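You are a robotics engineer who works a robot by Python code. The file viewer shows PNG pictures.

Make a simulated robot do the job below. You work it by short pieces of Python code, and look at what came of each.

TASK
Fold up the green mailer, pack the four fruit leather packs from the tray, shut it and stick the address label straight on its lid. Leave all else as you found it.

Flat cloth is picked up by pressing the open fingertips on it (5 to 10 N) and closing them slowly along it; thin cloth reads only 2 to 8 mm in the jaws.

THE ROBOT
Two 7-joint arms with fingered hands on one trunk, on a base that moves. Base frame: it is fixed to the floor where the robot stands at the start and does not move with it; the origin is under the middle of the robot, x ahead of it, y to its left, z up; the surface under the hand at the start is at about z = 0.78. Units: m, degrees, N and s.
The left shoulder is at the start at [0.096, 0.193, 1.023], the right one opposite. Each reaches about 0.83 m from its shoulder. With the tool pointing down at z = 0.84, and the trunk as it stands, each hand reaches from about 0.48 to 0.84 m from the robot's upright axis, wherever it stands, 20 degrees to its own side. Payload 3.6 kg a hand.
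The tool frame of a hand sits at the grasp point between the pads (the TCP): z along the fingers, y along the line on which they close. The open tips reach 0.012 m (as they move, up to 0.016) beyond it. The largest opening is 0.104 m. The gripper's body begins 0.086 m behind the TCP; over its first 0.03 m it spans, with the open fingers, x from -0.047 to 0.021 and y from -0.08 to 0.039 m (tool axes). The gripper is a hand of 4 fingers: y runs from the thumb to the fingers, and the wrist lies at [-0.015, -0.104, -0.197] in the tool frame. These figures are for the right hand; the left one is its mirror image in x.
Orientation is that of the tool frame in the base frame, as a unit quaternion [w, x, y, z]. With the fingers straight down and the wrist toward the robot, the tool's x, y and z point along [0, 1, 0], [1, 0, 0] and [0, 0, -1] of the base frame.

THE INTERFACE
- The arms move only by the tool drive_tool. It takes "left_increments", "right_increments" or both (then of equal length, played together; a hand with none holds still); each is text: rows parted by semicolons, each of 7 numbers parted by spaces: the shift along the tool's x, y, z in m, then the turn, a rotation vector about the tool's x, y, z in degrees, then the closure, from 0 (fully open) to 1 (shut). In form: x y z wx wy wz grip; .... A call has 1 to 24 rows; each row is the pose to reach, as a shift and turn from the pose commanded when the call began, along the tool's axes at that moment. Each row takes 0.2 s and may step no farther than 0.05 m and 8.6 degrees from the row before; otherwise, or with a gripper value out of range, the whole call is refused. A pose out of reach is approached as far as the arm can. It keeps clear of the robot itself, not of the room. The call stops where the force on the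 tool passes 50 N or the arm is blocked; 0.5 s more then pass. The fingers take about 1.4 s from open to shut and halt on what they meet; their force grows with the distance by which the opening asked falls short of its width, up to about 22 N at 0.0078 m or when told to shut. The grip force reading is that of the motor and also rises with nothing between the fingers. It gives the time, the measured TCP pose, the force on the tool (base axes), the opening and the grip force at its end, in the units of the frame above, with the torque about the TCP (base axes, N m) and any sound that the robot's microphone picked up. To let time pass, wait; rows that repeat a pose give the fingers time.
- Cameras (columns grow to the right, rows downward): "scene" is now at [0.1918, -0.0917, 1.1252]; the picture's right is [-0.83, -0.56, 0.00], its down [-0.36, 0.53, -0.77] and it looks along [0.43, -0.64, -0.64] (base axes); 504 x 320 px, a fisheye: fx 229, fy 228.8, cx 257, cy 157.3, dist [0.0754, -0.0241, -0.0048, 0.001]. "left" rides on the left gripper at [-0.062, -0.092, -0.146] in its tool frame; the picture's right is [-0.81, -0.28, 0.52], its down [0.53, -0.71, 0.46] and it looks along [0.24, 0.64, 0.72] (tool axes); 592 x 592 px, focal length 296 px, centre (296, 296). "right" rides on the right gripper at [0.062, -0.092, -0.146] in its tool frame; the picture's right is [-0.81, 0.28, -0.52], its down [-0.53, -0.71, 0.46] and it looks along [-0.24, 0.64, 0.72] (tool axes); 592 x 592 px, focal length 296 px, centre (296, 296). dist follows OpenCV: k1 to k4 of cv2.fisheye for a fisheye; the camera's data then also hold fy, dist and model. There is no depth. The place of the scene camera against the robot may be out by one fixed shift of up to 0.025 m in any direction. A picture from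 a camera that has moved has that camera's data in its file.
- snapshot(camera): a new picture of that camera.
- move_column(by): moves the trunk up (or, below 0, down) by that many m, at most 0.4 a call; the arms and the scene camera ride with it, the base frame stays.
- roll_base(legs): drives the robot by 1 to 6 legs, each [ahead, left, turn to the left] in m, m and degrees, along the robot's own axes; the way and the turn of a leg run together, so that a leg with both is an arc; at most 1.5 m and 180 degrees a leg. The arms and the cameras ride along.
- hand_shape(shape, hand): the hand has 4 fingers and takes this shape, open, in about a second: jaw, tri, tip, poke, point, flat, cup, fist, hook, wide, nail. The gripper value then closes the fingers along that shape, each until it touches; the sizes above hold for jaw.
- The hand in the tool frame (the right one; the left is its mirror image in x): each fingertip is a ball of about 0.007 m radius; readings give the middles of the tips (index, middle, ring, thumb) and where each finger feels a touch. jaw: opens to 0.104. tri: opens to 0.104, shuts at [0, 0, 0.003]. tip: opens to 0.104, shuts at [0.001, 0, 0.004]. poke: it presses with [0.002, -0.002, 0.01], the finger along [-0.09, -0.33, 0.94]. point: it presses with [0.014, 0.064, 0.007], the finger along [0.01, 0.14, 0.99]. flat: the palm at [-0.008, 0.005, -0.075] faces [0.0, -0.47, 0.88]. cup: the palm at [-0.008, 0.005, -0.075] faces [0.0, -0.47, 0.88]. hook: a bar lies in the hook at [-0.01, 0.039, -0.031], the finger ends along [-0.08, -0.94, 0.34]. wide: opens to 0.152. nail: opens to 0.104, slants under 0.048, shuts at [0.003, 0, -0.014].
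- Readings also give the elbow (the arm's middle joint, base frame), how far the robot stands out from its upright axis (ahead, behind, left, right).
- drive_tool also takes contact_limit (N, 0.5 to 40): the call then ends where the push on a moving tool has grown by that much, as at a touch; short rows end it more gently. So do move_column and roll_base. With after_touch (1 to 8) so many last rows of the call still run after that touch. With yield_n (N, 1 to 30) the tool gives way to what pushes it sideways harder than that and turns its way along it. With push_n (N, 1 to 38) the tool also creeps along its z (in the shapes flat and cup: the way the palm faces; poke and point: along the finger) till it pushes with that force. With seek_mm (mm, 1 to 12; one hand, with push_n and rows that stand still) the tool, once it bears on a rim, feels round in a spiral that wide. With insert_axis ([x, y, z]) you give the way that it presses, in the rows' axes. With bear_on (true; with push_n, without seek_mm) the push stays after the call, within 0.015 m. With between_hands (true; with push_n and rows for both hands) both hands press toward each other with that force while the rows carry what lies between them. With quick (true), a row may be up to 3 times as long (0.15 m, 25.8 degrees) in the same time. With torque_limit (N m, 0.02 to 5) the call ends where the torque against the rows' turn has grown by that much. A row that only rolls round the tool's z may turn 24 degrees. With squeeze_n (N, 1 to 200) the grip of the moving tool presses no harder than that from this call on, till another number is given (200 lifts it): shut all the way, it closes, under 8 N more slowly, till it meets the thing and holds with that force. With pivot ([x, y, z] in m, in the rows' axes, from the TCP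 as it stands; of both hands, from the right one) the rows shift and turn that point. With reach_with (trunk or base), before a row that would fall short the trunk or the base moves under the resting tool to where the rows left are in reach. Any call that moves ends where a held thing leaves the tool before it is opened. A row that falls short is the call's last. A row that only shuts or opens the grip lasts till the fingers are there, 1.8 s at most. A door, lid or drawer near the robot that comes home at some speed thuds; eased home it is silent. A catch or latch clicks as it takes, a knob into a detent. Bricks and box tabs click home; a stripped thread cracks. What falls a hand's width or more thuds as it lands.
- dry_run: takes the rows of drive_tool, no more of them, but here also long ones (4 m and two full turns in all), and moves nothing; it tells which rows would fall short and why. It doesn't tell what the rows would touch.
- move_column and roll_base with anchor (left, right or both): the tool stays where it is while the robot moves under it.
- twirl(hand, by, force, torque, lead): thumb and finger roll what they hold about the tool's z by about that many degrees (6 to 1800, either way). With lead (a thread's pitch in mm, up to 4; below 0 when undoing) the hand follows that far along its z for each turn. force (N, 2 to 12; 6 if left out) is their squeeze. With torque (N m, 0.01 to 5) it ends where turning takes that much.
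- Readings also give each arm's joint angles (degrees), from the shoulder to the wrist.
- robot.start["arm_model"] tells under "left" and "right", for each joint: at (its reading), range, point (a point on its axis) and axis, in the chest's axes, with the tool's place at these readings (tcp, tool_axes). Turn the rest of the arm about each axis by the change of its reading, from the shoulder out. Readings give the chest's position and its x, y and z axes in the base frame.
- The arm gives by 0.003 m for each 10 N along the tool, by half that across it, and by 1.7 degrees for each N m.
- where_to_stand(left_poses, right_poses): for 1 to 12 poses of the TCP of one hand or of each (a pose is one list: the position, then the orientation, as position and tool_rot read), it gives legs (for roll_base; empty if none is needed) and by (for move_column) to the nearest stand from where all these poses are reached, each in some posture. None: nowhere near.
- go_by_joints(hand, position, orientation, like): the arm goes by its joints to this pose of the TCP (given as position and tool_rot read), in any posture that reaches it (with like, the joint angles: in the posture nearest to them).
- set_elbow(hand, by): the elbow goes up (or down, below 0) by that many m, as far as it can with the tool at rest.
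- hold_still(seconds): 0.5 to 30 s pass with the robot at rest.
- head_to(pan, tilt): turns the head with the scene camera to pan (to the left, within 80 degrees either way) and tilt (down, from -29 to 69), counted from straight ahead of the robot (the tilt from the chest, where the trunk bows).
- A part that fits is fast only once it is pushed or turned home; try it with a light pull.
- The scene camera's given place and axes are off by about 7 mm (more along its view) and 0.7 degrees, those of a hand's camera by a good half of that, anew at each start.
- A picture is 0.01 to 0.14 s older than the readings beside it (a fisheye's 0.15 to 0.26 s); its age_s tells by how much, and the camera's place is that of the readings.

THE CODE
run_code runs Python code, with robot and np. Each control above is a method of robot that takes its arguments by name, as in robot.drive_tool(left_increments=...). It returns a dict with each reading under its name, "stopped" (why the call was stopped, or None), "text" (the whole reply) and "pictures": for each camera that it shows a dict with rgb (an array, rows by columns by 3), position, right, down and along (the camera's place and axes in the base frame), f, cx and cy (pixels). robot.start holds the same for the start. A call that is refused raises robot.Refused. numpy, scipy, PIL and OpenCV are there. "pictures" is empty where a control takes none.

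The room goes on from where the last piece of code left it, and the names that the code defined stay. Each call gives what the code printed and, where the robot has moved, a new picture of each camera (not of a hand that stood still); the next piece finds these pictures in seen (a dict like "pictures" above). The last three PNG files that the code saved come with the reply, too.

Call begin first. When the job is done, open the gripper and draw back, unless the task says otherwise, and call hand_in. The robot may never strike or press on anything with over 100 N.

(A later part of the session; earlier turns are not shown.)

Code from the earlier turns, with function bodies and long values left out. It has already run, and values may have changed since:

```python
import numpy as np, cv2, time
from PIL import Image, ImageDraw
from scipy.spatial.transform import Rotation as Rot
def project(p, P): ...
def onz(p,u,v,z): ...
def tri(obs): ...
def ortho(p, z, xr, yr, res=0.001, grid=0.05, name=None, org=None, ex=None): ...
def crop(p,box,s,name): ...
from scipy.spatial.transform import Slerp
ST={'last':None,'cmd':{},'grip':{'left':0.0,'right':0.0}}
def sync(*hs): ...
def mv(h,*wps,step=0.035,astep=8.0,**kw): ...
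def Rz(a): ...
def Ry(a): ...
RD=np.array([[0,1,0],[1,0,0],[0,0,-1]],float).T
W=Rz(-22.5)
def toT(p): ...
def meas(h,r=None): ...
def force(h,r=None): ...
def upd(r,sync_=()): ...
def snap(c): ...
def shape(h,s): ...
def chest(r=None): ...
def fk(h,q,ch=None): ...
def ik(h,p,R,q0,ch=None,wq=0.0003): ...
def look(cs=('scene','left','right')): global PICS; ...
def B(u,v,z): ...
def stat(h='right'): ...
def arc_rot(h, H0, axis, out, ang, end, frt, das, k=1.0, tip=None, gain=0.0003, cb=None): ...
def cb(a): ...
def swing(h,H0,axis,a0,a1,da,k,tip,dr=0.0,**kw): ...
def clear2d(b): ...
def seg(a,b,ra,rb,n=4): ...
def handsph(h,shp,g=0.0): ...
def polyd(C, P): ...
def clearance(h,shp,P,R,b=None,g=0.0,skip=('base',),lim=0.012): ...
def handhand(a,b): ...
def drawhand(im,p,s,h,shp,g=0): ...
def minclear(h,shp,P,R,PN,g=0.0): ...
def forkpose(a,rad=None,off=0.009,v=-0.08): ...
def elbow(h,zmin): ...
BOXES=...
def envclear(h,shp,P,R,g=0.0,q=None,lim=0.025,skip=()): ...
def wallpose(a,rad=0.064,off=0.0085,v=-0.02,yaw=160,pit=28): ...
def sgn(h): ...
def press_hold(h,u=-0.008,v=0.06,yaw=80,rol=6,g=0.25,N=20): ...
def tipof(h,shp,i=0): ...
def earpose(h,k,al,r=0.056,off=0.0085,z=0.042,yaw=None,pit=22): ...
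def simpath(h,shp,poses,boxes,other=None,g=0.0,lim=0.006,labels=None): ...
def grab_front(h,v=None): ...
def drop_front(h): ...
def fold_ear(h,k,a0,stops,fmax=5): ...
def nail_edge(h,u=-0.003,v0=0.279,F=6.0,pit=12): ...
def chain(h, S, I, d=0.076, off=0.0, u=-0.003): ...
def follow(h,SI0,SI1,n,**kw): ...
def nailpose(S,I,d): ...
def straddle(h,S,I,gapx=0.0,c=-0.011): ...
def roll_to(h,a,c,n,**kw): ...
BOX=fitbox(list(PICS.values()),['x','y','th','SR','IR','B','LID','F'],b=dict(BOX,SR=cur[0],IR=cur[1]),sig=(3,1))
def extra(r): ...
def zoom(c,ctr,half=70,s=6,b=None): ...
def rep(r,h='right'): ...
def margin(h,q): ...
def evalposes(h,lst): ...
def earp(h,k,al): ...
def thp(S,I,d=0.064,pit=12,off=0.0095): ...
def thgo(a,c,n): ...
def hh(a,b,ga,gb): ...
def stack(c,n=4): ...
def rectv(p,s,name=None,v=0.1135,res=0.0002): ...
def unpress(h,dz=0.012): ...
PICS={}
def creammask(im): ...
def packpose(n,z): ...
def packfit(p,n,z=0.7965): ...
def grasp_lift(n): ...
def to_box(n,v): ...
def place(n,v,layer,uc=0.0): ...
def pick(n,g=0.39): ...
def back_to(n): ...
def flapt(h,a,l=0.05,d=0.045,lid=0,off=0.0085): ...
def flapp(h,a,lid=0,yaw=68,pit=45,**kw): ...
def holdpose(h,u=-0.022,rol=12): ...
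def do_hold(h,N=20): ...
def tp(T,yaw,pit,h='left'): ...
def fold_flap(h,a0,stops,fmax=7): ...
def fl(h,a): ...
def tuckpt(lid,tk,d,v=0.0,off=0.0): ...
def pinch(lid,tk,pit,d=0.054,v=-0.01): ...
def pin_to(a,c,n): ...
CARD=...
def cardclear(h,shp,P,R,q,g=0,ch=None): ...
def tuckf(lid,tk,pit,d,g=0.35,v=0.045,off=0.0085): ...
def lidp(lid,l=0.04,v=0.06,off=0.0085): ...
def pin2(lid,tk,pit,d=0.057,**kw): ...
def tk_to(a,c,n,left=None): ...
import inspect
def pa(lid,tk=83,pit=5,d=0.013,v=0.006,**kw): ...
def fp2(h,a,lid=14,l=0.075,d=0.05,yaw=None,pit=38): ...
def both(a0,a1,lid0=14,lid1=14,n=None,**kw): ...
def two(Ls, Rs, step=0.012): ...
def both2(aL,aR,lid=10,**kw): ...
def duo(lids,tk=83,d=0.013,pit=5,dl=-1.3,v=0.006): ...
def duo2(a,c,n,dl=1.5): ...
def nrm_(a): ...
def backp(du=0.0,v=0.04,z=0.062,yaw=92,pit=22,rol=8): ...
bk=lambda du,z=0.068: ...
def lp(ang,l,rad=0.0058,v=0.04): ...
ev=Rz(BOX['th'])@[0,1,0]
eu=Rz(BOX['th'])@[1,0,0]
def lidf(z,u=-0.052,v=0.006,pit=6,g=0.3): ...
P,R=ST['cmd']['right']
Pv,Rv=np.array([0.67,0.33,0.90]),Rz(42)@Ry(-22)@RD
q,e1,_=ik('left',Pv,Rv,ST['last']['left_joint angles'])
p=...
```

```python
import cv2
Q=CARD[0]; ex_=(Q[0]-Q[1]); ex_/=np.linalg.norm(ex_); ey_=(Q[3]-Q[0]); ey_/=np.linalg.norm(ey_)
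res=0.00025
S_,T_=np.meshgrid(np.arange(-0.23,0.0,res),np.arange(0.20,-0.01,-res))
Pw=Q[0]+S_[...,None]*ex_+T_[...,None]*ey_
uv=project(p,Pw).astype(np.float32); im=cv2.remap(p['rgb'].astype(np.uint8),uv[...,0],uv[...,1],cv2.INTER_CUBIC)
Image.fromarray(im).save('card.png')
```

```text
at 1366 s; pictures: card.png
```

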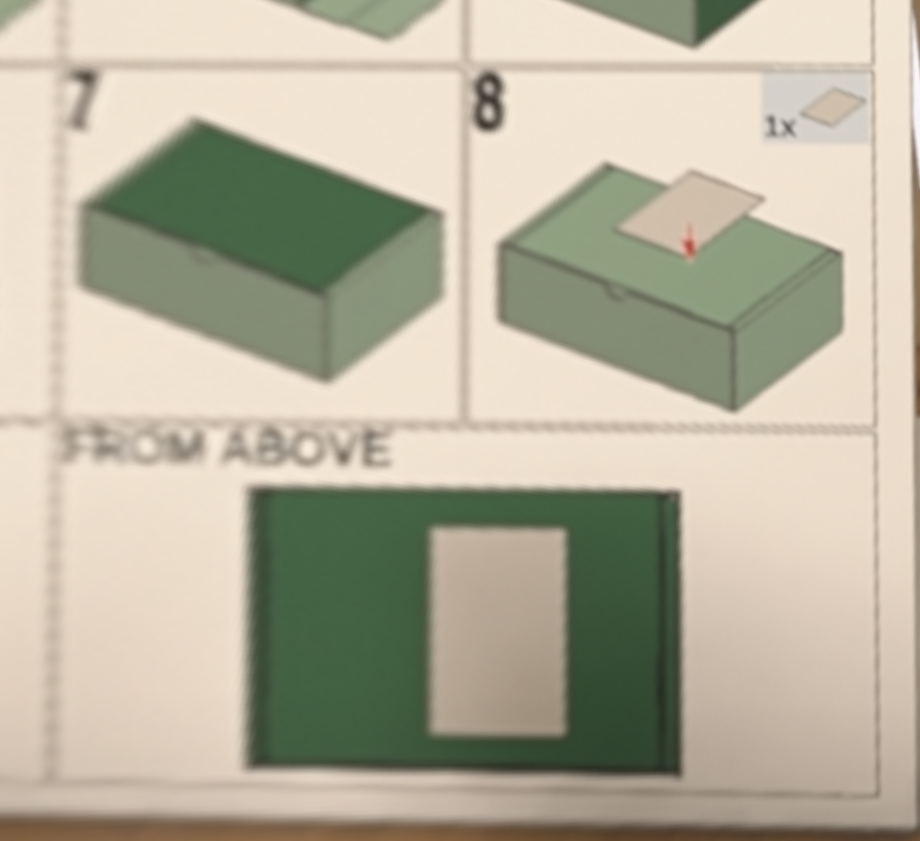

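```python
mv('left',(np.array([0.60,0.22,0.98]),Rz(15)@Ry(-15)@RD,0),(np.array([0.60,0.06,1.0]),Rz(-15)@Ry(-15)@RD,0),verbose=False)
r=robot.roll_base(legs=[[-0.18,0,0]]); upd(r,('left','right')); print(r['stopped'], r['robot x, y, heading'])
r=robot.head_to(pan=-10,tilt=33)
look(); stat('left'); stat('right'); print(meas('left')[0],meas('right')[0],chest()[0] if isinstance(chest(),tuple) else chest())
```

```text
None [-0.1641, -0.1378, -22.5]
tips [[-135.7, 268.2, 233.3], [-169.5, 288.7, 250.8]] F [-0.8 -0.4  0.4] touch None 
tips [[-234.4, -106.2, 207.2], [-317.6, -78.8, 224.4]] F [ 0.2  0.4 -1.4] touch None 
[0.4209 0.0587 0.9976] [ 0.4777 -0.3605  0.9991] [-0.0333 -0.1909  1.094 ]
at 1372 s; pictures: scene, right, left
```

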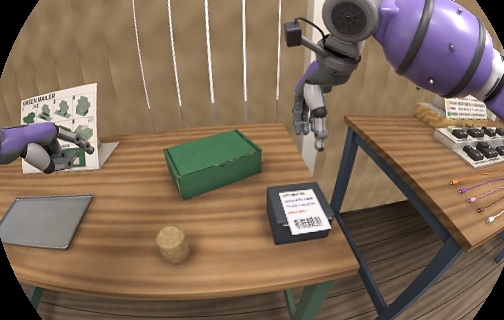

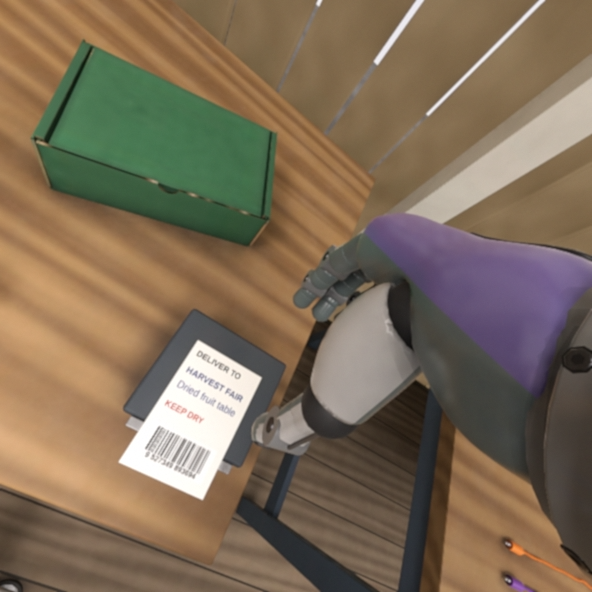

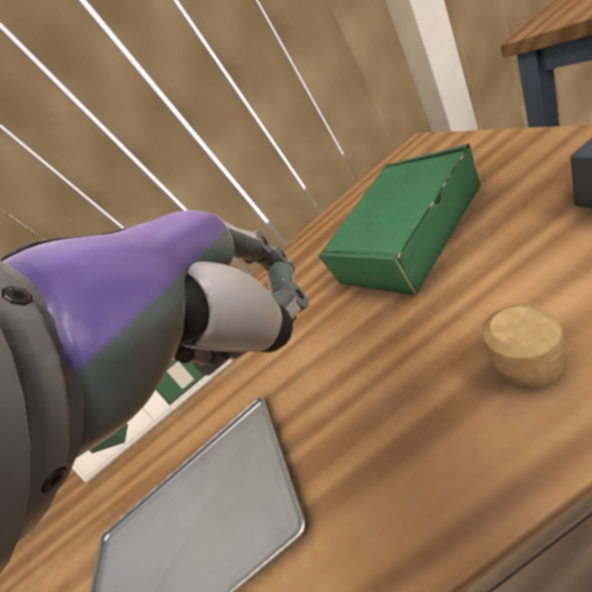

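```python
V1=stack('right',4)
Pv,Rv=np.array([0.40,-0.17,0.90]),Rz(-40)@Ry(-35)@RD
q,e1,_=ik('left',Pv,Rv,ST['last']['left_joint angles']); print(np.round(q),e1,envclear('left','point',Pv,Rv,q=q,lim=0.06))
print(hh(('left','point',Pv,Rv),('right','jaw',*meas('right')),0,0.3))
```

```text
[ 88.  54. -68. 134.  17. -43.  56.] 1.876978846633345e-05 {}
0.149
at 1372 s; pictures: none, as the robot has not moved
```

```python
mv('left',(np.array([0.41,-0.12,0.97]),Rz(-35)@Ry(-30)@RD,0),(Pv,Rv,0),verbose=False)
V2=stack('left',4)
def zz(p,P,half,s):
    uv=project(p,np.array(P)).astype(int); box=(uv[0]-half,uv[1]-half,uv[0]+half,uv[1]+half); print(box)
    return np.array(Image.fromarray(np.clip(p['rgb'],0,255).astype(np.uint8)).crop(box).resize((2*half*s,2*half*s),Image.LANCZOS))
Image.fromarray(np.hstack([zz(V1,[0.43,-0.365,0.86],110,4),zz(V2,[0.43,-0.365,0.86],110,4)])).save('z.png')
```

```text
(np.int64(99), np.int64(316), np.int64(319), np.int64(536))
(np.int64(318), np.int64(131), np.int64(538), np.int64(351))
at 1374 s; pictures: scene, left, z.png
```

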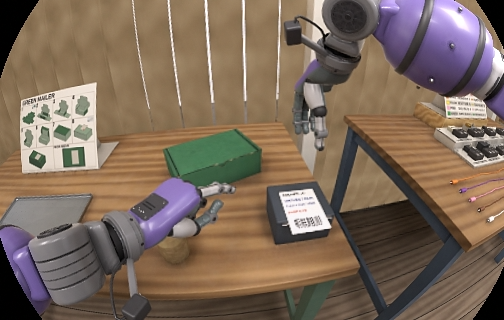

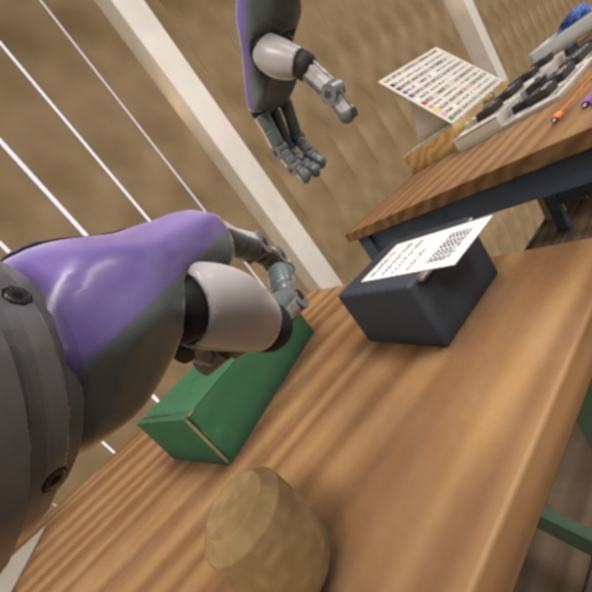

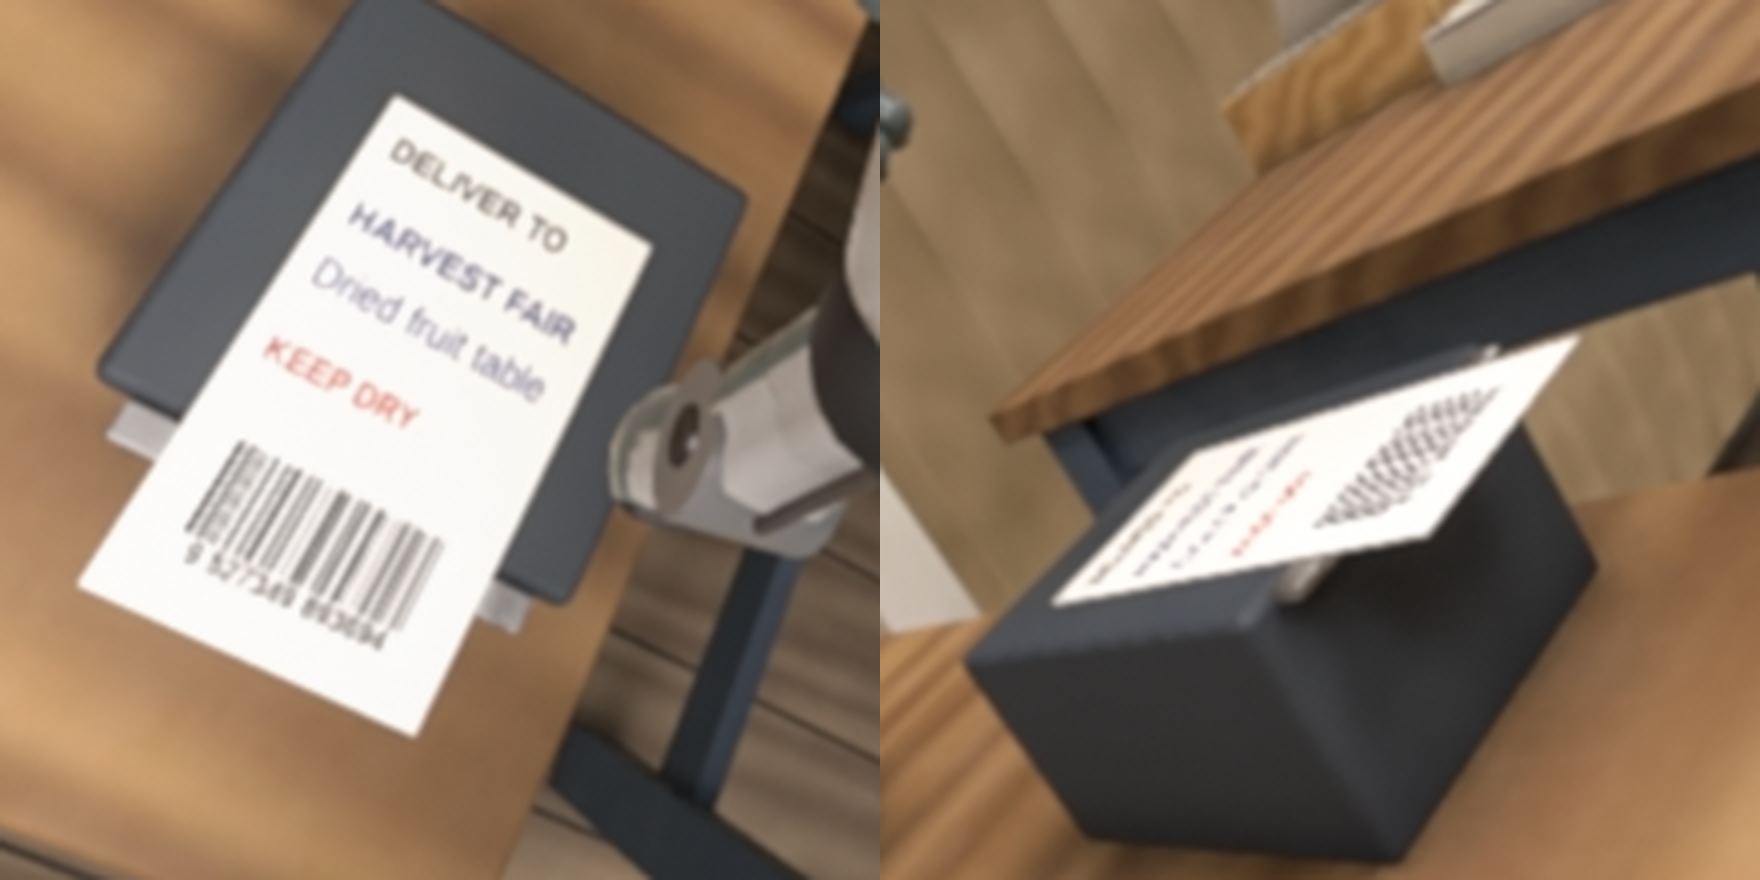

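```python
c1=lambda x,y:(V1,99+x/4-0.5,316+y/4-0.5); c2=lambda x,y:(V2,318+(x-880)/4-0.5,131+y/4-0.5)
LC={}
for n,a,b_ in (('FL',(394,94),(1051,605)),('FR',(653,244),(1197,451)),('NR',(417,739),(1584,335)),('NL',(76,583),(1427,538)),('lipL',(108,437),(1297,598)),('dNL',(98,372),(1250,622))):
    o=tri([c1(*a),c2(*b_)]); print(n,o); LC[n]=o[0] if isinstance(o,tuple) else o
for a,b_ in (('FL','FR'),('NL','NR'),('NL','FL'),('NR','FR')):
    d=LC[b_]-LC[a]; print(a,b_,np.linalg.norm(d).round(4),np.degrees(np.arctan2(d[1],d[0])).round(1),d[2].round(4))
```

```text
FL (array([ 0.4948, -0.3156,  0.8569]), [0.0004482346332322639, 0.0004482346332322039])
FR (array([ 0.4919, -0.3925,  0.8582]), [0.001292245061705106, 0.0012922450617052382])
NR (array([ 0.3776, -0.3892,  0.8566]), [0.0007178103595508964, 0.0007178103595509457])
NL (array([ 0.3808, -0.3122,  0.8554]), [0.0005705851742599659, 0.0005705851742597999])
lipL (array([ 0.4058, -0.3018,  0.8534]), [0.00022929198604029372, 0.00022929198604041448])
dNL (array([ 0.4148, -0.2939,  0.8536]), [0.001044961624457677, 0.001044961624457551])
FL FR 0.077 -92.2 0.0013
NL NR 0.0771 -92.3 0.0012
NL FL 0.1141 -1.7 0.0015
NR FR 0.1143 -1.6 0.0016
at 1374 s; pictures: none, as the robot has not moved
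```

```python
BOXES['printer']=((0.410,-0.415,0.78),(0.522,-0.292,0.856))
LAB0=dict(c=np.array([0.4363,-0.3524,0.8565]),th=-1.9)
el=Rz(LAB0['th'])@[1,0,0]
PIN=LAB0['c']-(0.057-0.012)*el
def pickR(dy,P): return Rz(LAB0['th']+dy)@Ry(-P)@RD
q0=ST['last']['right_joint angles']
print(np.round(q0), ST['last']['right_elbow'])
for dy in (0,-12,-22):
  for P_ in (75,82):
    R=pickR(dy,P_); P=PIN-R@[0,0,0.0035]
    q=q0
    for t in np.linspace(0,1,8)[1:]:
        Pm,Rm=meas('right'); Rt=Slerp([0,1],Rot.from_matrix([Rm,R]))(t).as_matrix(); q,e1,e2=ik('right',Pm+(P-Pm)*t,Rt,q)
    print(dy,P_,np.round(q).astype(int).tolist(),round(e1,3),envclear('right','jaw',P,R,g=0.6,q=q,lim=0.03),fk('right',q)[2][3].round(3))
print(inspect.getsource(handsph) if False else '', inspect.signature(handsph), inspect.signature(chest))
ch=chest(); print(ch)
```

```text
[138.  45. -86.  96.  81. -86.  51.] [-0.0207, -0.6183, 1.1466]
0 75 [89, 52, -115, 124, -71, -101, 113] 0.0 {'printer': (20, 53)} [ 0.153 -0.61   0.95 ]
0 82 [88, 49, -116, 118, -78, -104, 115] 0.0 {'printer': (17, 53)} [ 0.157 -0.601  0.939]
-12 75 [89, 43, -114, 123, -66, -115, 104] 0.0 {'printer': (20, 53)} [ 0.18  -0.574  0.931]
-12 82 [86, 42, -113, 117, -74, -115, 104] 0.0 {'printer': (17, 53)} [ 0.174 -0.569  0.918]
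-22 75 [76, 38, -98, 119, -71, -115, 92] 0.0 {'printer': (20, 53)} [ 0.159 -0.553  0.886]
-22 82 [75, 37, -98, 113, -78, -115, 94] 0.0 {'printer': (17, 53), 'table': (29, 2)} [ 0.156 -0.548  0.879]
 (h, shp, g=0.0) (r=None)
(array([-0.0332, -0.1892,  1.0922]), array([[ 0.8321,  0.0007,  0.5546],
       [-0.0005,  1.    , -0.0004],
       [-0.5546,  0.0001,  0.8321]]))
at 1374 s; pictures: none, as the robot has not moved
```

```python
def solve(h,P,R,ch,q):
    Pm,Rm=fk(h,q,ch)[:2]
    for t in np.linspace(0,1,9)[1:]:
        Rt=Slerp([0,1],Rot.from_matrix([Rm,R]))(t).as_matrix(); q,e1,e2=ik(h,Pm+(P-Pm)*t,Rt,q,ch)
    return q,e1
def armclear(h,q,ch):
    pts=fk(h,q,ch)[2]; ex=seg(pts[5],pts[3],0.058,0.058,12); Cw=np.array([e[0] for e in ex]); out={}
    for n,(lo,hi) in BOXES.items():
        d=np.linalg.norm(np.maximum(np.maximum(np.array(lo)-Cw,Cw-np.array(hi)),0),axis=1)-0.058
        if d.min()<0.06: out[n]=round(float(d.min())*1000)
    return out
dyaw=-15
R=pickR(dyaw,80); P=PIN-R@[0,0,0.0035]
for dx,dy in ((-0.06,0),(-0.12,0),(-0.06,0.08),(-0.12,0.08),(-0.18,0.08)):
    c2_=(ch[0]+[dx,dy,0],ch[1]); q,e1=solve('right',P,R,c2_,q0)
    q2,e2=solve('right',P-0.05*(R@[0,0,1]),R,c2_,q)
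    print('pick',dx,dy,np.round(q).astype(int).tolist(),round(e1,3),round(margin('right',q)),round(margin('right',q2)),armclear('right',q,c2_))
def tilt(tau): return Rot.from_rotvec(ev*np.radians(tau)).as_matrix()
for tau in (12,25):
    Rp=tilt(tau)@Rz(BOX['th']+dyaw)@Ry(-88)@RD
    Pp=B(0.057,-0.019,0.080)+tilt(tau)@(-0.102*eu)
    for dx,dy in ((0.12,0),(0.12,0.08),(0.17,0.08),(0.17,0.14)):
        c2_=(ch[0]+[dx,dy,0],ch[1]); q,e1=solve('right',Pp,Rp,c2_,q0)
        print('place',tau,dx,dy,np.round(q).astype(int).tolist(),round(e1,3),round(margin('right',q)),armclear('right',q,c2_),fk('right',q,c2_)[2][5].round(3))
    print(envclear('right','jaw',Pp,Rp,g=1,lim=0.04),clearance('right','jaw',Pp,Rp,BOX,g=1.0,lim=0.02))
```

```text
pick -0.06 0 [95, 36, -115, 109, -59, -115, 111] 0.0 0 0 {}
pick -0.12 0 [99, 33, -115, 98, -51, -108, 118] 0.0 7 0 {}
pick -0.06 0.08 [94, 50, -114, 111, -62, -108, 118] 0.0 7 1 {}
pick -0.12 0.08 [96, 46, -110, 100, -57, -100, 123] 0.0 15 9 {}
pick -0.18 0.08 [97, 40, -107, 86, -54, -92, 127] 0.0 23 16 {}
place 12 0.12 0 [100, 26, -107, 93, -56, -81, 117] 0.0 34 {'printer': -58, 'table': -11} [ 0.455 -0.247  0.827]
place 12 0.12 0.08 [96, 39, -101, 98, -63, -74, 122] 0.0 41 {'printer': -55, 'table': -11} [ 0.455 -0.247  0.827]
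place 12 0.17 0.08 [95, 42, -104, 108, -64, -81, 117] 0.0 34 {'printer': -58, 'table': -11} [ 0.455 -0.247  0.827]
place 12 0.17 0.14 [92, 52, -100, 109, -69, -75, 123] 0.0 35 {'printer': -54, 'table': -11} [ 0.455 -0.247  0.827]
{'printer': (-7, 0), 'cyl': (38, 2), 'table': (-5, 0)} {'F': (-1, [0, -22, -28]), 'LID': (0, [0, -20, -18]), 'TK': (1, [0, -22, -28])}
place 25 0.12 0 [106, 29, -103, 103, -37, -74, 104] 0.0 41 {'printer': -3} [ 0.456 -0.247  0.898]
place 25 0.12 0.08 [101, 43, -97, 108, -43, -65, 106] 0.0 36 {'printer': -3} [ 0.456 -0.247  0.898]
place 25 0.17 0.08 [102, 47, -101, 118, -44, -72, 104] 0.0 26 {'printer': -3} [ 0.456 -0.247  0.898]
place 25 0.17 0.14 [98, 57, -96, 119, -48, -64, 108] 0.0 25 {'printer': -2} [ 0.456 -0.247  0.898]
{'printer': (10, 0)} {}
at 1374 s; pictures: none, as the robot has not moved
```

```python
mv('left',(np.array([0.41,-0.10,0.98]),Rz(-30)@Ry(-25)@RD,0),(np.array([0.46,0.08,1.02]),Rz(-10)@Ry(-15)@RD,0),verbose=False)
ims=[]
for pan in (80,-80):
    robot.head_to(pan=pan,tilt=25); p_=snap('scene'); ims.append(cv2.resize(p_['rgb'].astype(np.uint8),None,fx=1.9,fy=1.9))
    for pt in ([-0.6,-0.19,0],[-0.6,0.2,0],[-0.6,-0.6,0],[-0.45,0.3,0],[-0.45,-0.6,0]):
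        uv=project(p_,np.array(pt,float)); cv2.circle(ims[-1],(int(uv[0]*1.9),int(uv[1]*1.9)),5,(255,0,255),-1)
robot.head_to(pan=-15,tilt=25)
Image.fromarray(np.hstack(ims)).save('back.png')
```

```text
at 1383 s; pictures: scene, left, back.png
```

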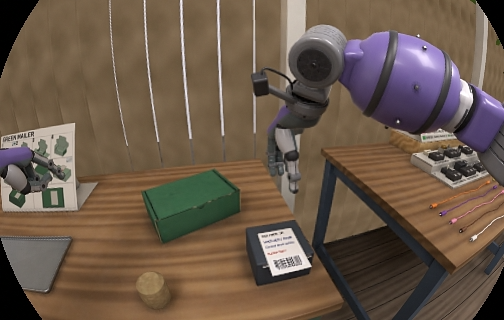

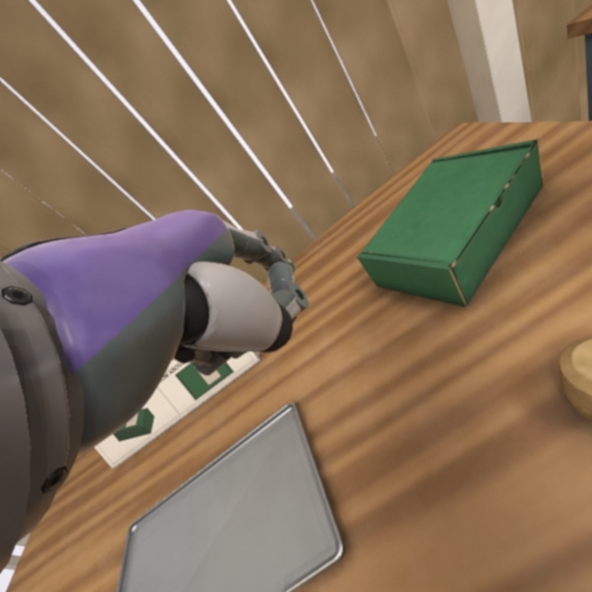

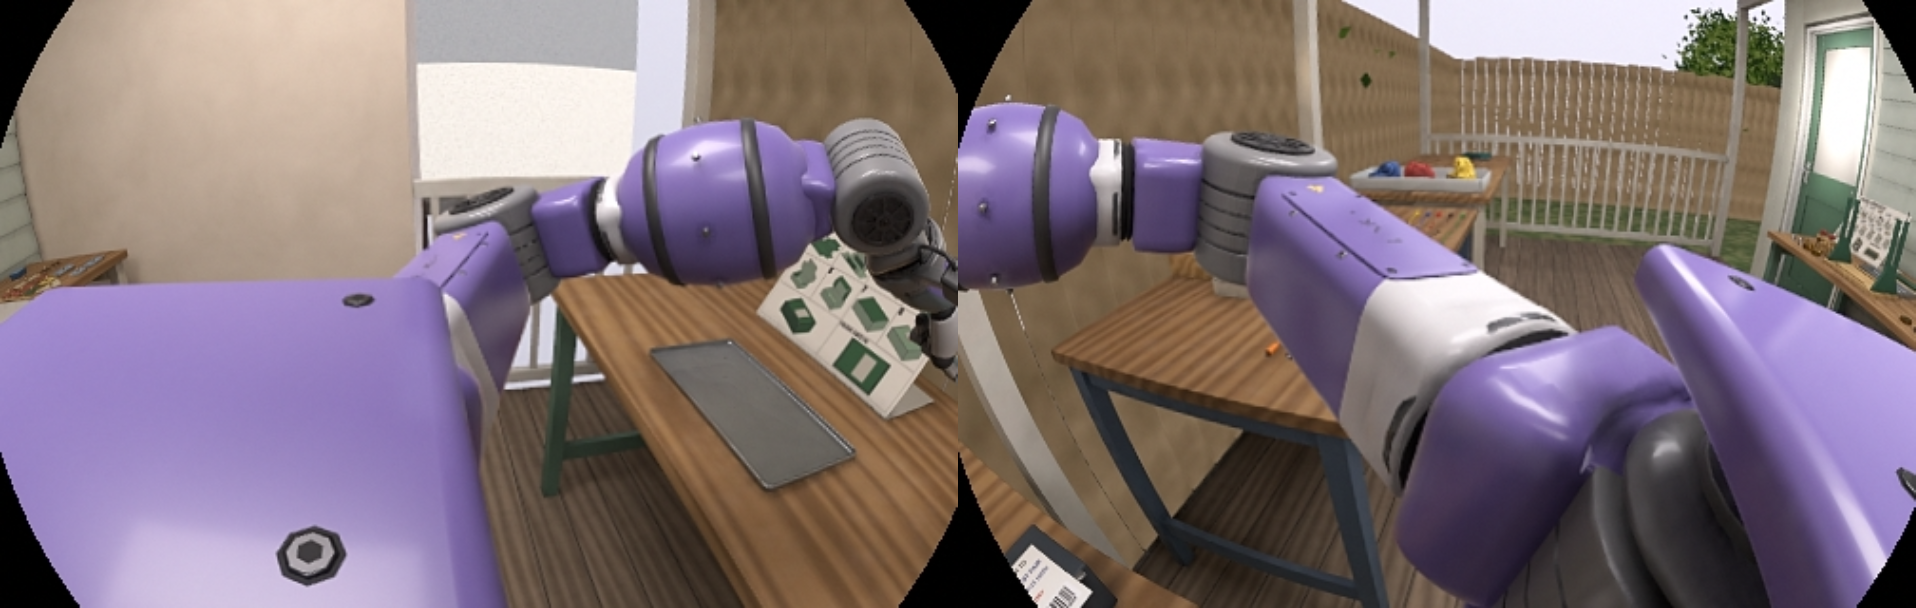

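```python
for (x,y) in ((1770,235),(1840,290),(1905,338)):
    print([onz(p_,(x-958)/1.9,y/1.9,z).round(2) for z in (0.74,0.80,0.9)])
print(ST['last']['stands out'], toT(np.array([-0.1641,-0.1378,0])) if False else W@np.array([-0.1641,-0.1378,0]), W.T@np.array([-0.1641,-0.1378,0]))
```

```text
[array([-1.18, -2.25,  0.74]), array([-1.02, -2.  ,  0.8 ]), array([-0.76, -1.59,  0.9 ])]
[array([-1.13, -1.59,  0.74]), array([-0.98, -1.43,  0.8 ]), array([-0.73, -1.16,  0.9 ])]
[array([-1.16, -1.25,  0.74]), array([-1.01, -1.14,  0.8 ]), array([-0.75, -0.94,  0.9 ])]
[0.656, 0.281, 0.554, 0.458] [-0.2043 -0.0645  0.    ] [-0.0989 -0.1901  0.    ]
at 1383 s; pictures: none, as the robot has not moved
```

```python
r=robot.roll_base(legs=[[-0.16,0.08,0]]); upd(r,('left','right')); print(r['stopped'], r['robot x, y, heading'])
print(meas('right')[0],meas('left')[0],chest()[0])
shape('right','tri')
dyaw=-18
RP=pickR(dyaw,80); PP=PIN-RP@[0,0,0.0035]; az=RP@[0,0,1]
ch=chest(); q=ST['last']['right_joint angles']
Pm,Rm=meas('right'); Pa=PP-0.06*az+[0,0,0.04]
for t in np.linspace(0,1,7)[1:]:
    Rt=Slerp([0,1],Rot.from_matrix([Rm,RP]))(t).as_matrix(); Pt=Pm+(Pa-Pm)*t; q,e1,e2=ik('right',Pt,Rt,q); print(np.round(q).astype(int).tolist(),round(e1,3),envclear('right','jaw',Pt,Rt,g=0.5,q=q,lim=0.04),fk('right',q)[2][3].round(2))
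```

```text
None [-0.2812, 0.0011, -22.6]
[ 0.3192 -0.2799  0.9994] [0.2998 0.1601 1.0191] [-0.1915 -0.1091  1.0947]
[135, 51, -88, 112, 63, -81, 64] 0.0 {} [ 0.04 -0.53  1.13]
[130, 55, -91, 123, 40, -80, 77] 0.0 {} [ 0.03 -0.54  1.11]
[123, 56, -96, 130, 14, -84, 88] 0.0 {} [ 0.02 -0.55  1.08]
[116, 55, -102, 130, -13, -91, 98] 0.0 {} [ 0.02 -0.54  1.05]
[109, 51, -109, 123, -36, -98, 106] 0.0 {} [ 0.03 -0.53  1.02]
[103, 45, -113, 110, -52, -107, 113] 0.0 {} [ 0.04 -0.5   0.99]
at 1386 s; pictures: scene, right, left
```

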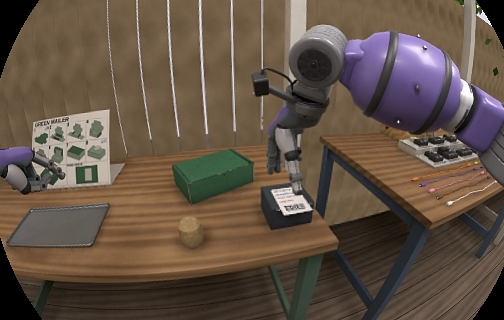

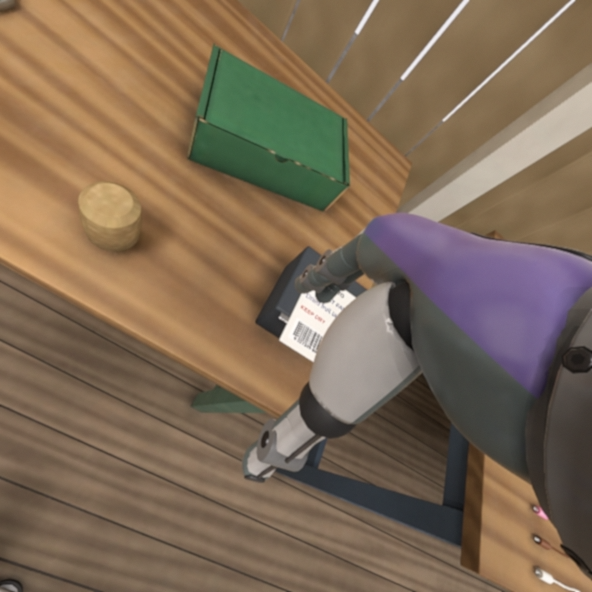

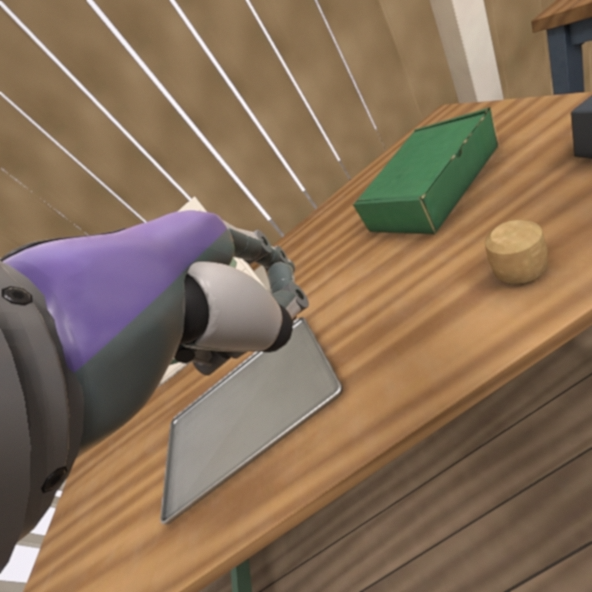

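```python
mv('right',(Pa+[0,0,0.02],RP,0.55),verbose=False); print(np.round(ST['last']['right_joint angles']))
mv('right',(PP-0.045*az,RP,0.55),step=0.015,verbose=False); print(np.round(ST['last']['right_joint angles']),force('right'))
Pv,Rv=np.array([0.41,-0.185,0.90]),Rz(-58)@Ry(-35)@RD
q,e1=solve('left',Pv,Rv,chest(),ST['last']['left_joint angles']); print(np.round(q),e1,envclear('left','point',Pv,Rv,q=q,lim=0.05),hh(('left','point',Pv,Rv),('right','jaw',PP,RP),0,0.5))
mv('left',(np.array([0.39,-0.10,0.98]),Rz(-45)@Ry(-30)@RD,0),(Pv,Rv,0),verbose=False)
look()
def lab_corners(c,th,z=None):
    R=Rz(th); return [c+R@[sx*0.057,sy*0.0385,0] for sx,sy in ((1,1),(1,-1),(-1,-1),(-1,1))]
def drawlab(p,cs,ctr,half=100,s=4,extra=()):
    uv=project(p,np.array(ctr)).astype(int); box=(uv[0]-half,uv[1]-half,uv[0]+half,uv[1]+half)
    im=np.array(Image.fromarray(np.clip(p['rgb'],0,255).astype(np.uint8)).crop(box).resize((2*half*s,2*half*s),Image.LANCZOS))
    f=lambda X:tuple(int(round(a)) for a in (project(p,np.array(X))+0.5-box[:2])*s)
    for i in range(len(cs)): cv2.line(im,f(cs[i]),f(cs[(i+1)%len(cs)]),(255,0,255),1)
    for X in extra: cv2.circle(im,f(X),4,(0,255,255),1)
    print(box); return im
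cs=lab_corners(LAB0['c'],LAB0['th'])
Image.fromarray(np.hstack([drawlab(PICS[c],cs,PIN,110,4,extra=[PIN]) for c in ('left','right')])).save('z.png')
print(ST['last']['right_fingertips'])
```

```text
[ 104.   47. -111.  113.  -52. -106.  111.]
[  91.   43. -104.  100.  -58. -101.  117.] [0.4778 0.4144 0.3   ]
[102.  24. -70.  75.  92. -26. -25.] 2.1380250455329743e-05 {} 0.103
(np.int64(305), np.int64(152), np.int64(525), np.int64(372))
(np.int64(151), np.int64(263), np.int64(371), np.int64(483))
[[0.0085, 0.0303, 0.004], [-0.009, 0.0303, 0.0043], [-0.0247, -0.0075, -0.056], [0.0003, -0.0313, 0.0024]]
at 1395 s; pictures: scene, right, left, z.png
```

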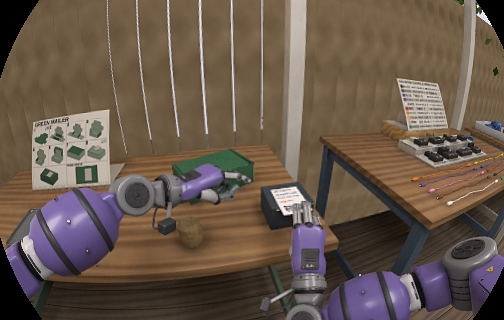

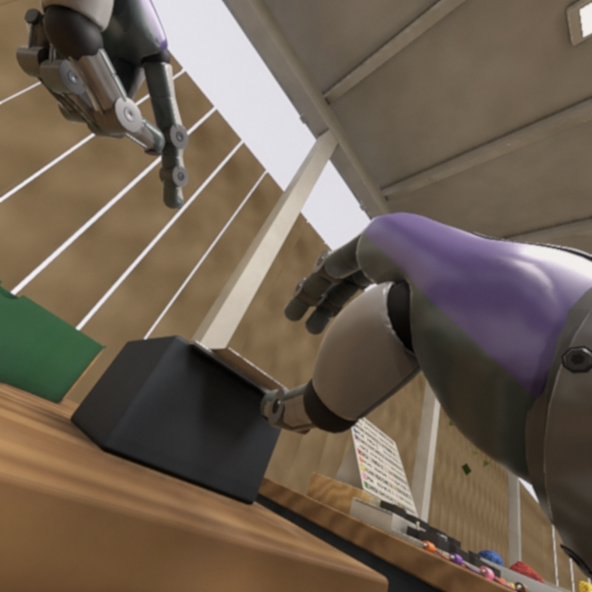

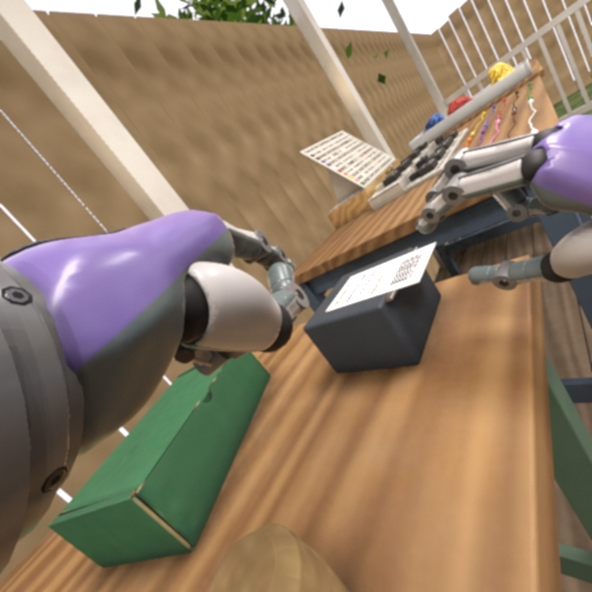

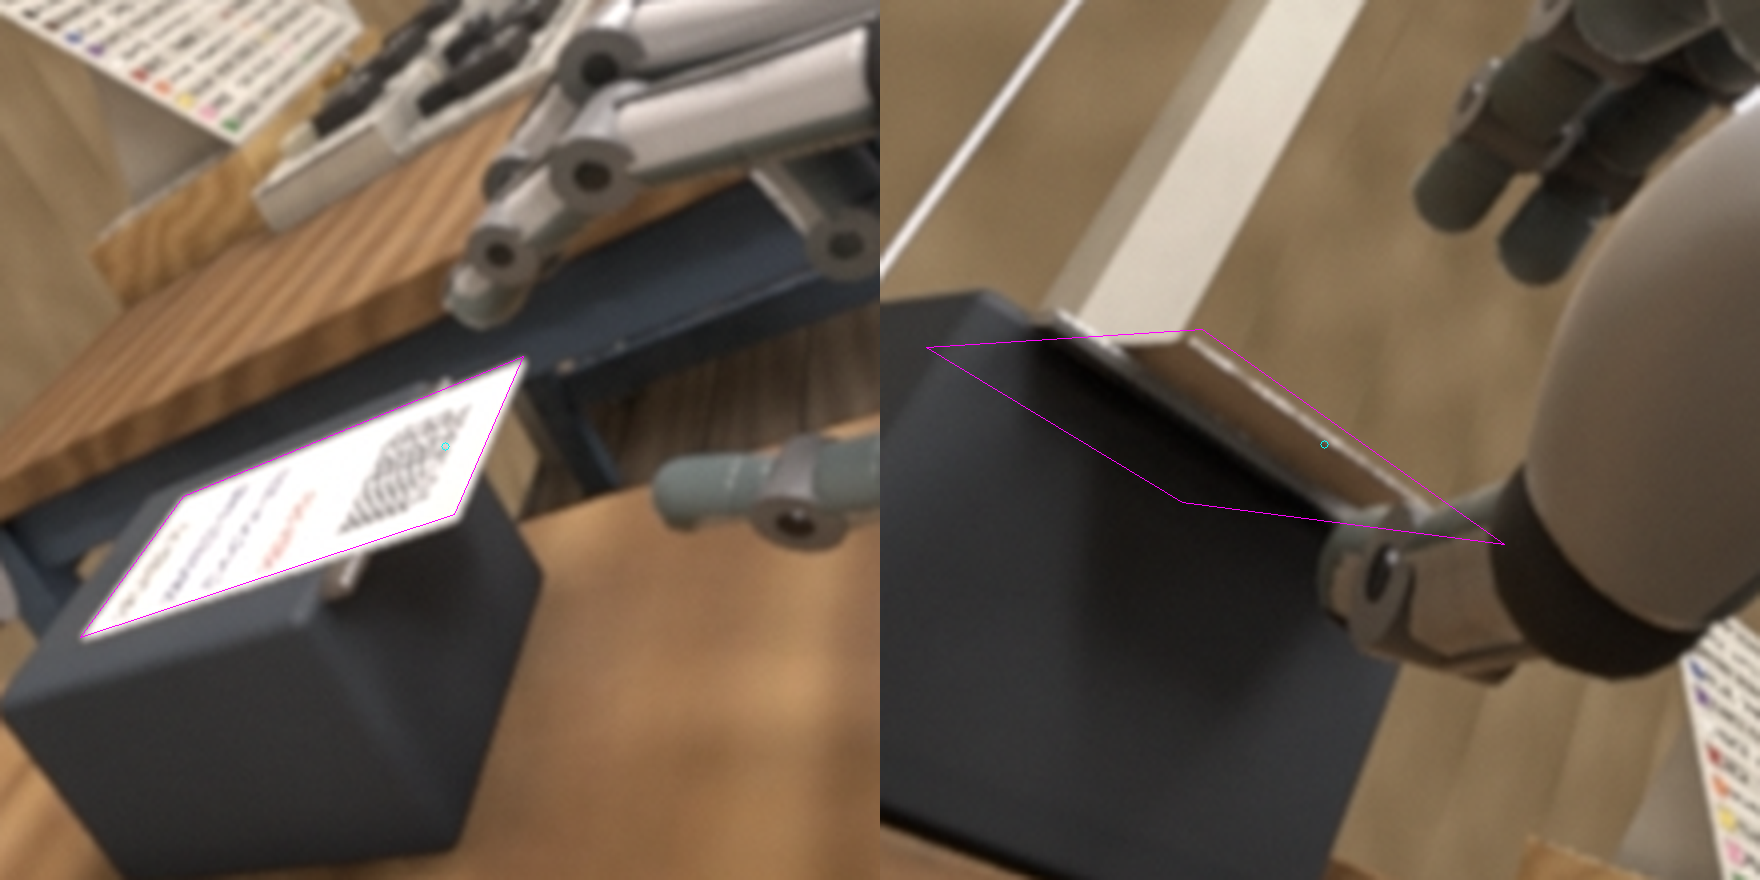

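```python
PIN=np.array([0.4363,-0.3524,0.8558])-(0.057-0.013)*el
PP=PIN-RP@[0,0,0.0035]
mv('right',(PP-0.03*az,RP,0.7),step=0.01,verbose=False)
r=mv('right',(PP,RP,0.7),step=0.006,contact_limit=4,verbose=False); rep(r)
r=mv('right',(PP,RP,0.88),verbose=False); rep(r)
look()
Pm,Rm=meas('right'); T_=[Pm+Rm@np.array(t) for t in ST['last']['right_fingertips']]; print(np.array(T_),Pm-PP)
Image.fromarray(np.hstack([drawlab(PICS[c],cs,PIN,80,5,extra=[PIN]) for c in ('left','right')])).save('z.png')
```

```text
gap 0.0288 gf 0.0 {} tips [[-344.4, -52.5, 97.7], [-356.0, -53.3, 53.3]] F [ 0.  -0.3  0.6] touch None 
gap 0.011 gf 0.1 {} tips [[-345.3, -52.1, 88.1], [-354.6, -54.1, 63.1]] F [ 0.3 -0.1  0.5] touch None 
[[ 0.3979 -0.3449  0.8681]
 [ 0.3916 -0.3609  0.8684]
 [ 0.3282 -0.3551  0.8584]
 [ 0.3899 -0.3502  0.8431]] [-0.0002 -0.0003 -0.0001]
(np.int64(335), np.int64(183), np.int64(495), np.int64(343))
(np.int64(212), np.int64(273), np.int64(372), np.int64(433))
at 1399 s; pictures: scene, right, z.png
```

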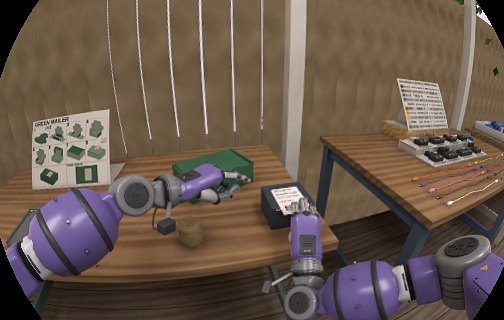

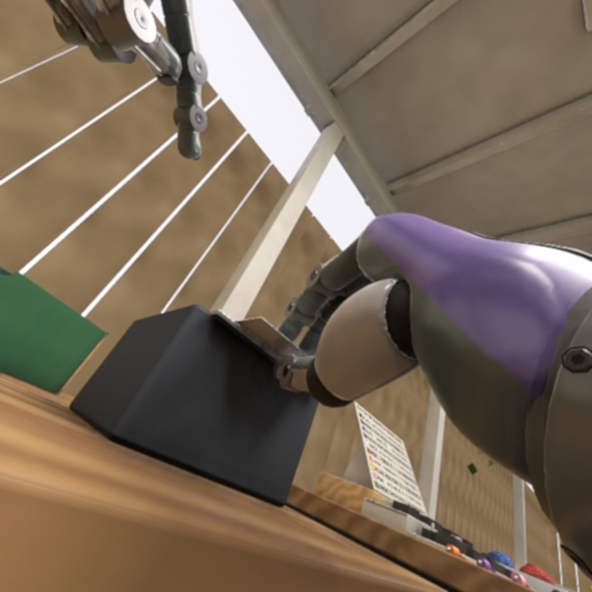

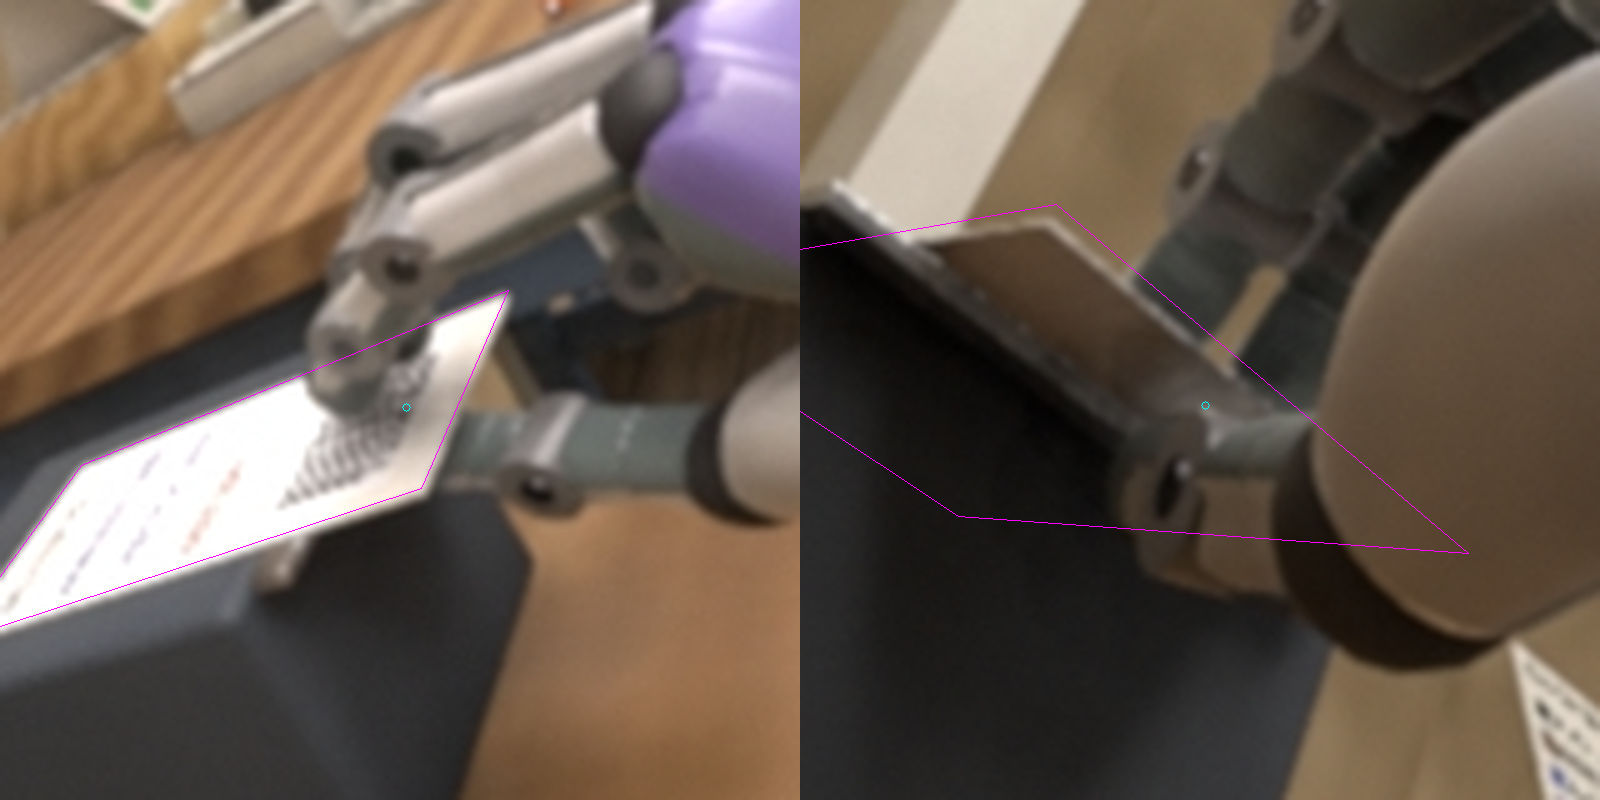

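```python
r=mv('right',(PP,RP,1.0),(PP,RP,1.0),(PP,RP,1.0),squeeze_n=8,verbose=False); rep(r)
look()
Pm,Rm=meas('right'); T_=[Pm+Rm@np.array(t) for t in ST['last']['right_fingertips']]; print(np.array(T_),Pm-PP, ST['last']['right_touch'])
Image.fromarray(np.hstack([drawlab(PICS[c],cs,PIN,100,4,extra=[PIN]) for c in ('left','right')])).save('z.png')
```

```text
gap 0.0001 gf 7.9 {} tips [[-346.3, -50.3, 82.1], [-354.3, -54.8, 69.4]] F [0.5 0.5 0. ] touch [[-346.0, -49.5, 75.5], [-357.8, -63.0, 77.1], None, [-353.9, -54.5, 76.4]] 
[[ 0.3964 -0.3436  0.8621]
 [ 0.3891 -0.3597  0.8608]
 [ 0.3232 -0.3522  0.8594]
 [ 0.3905 -0.3508  0.8494]] [-0.0002 -0.0003 -0.    ] [[0.0093, -0.0001, 0.0046], [-0.0086, 0.0015, 0.0044], None, [0.0004, 0.0003, 0.0019]]
(np.int64(315), np.int64(163), np.int64(515), np.int64(363))
(np.int64(192), np.int64(253), np.int64(392), np.int64(453))
at 1401 s; pictures: scene, right, z.png
```

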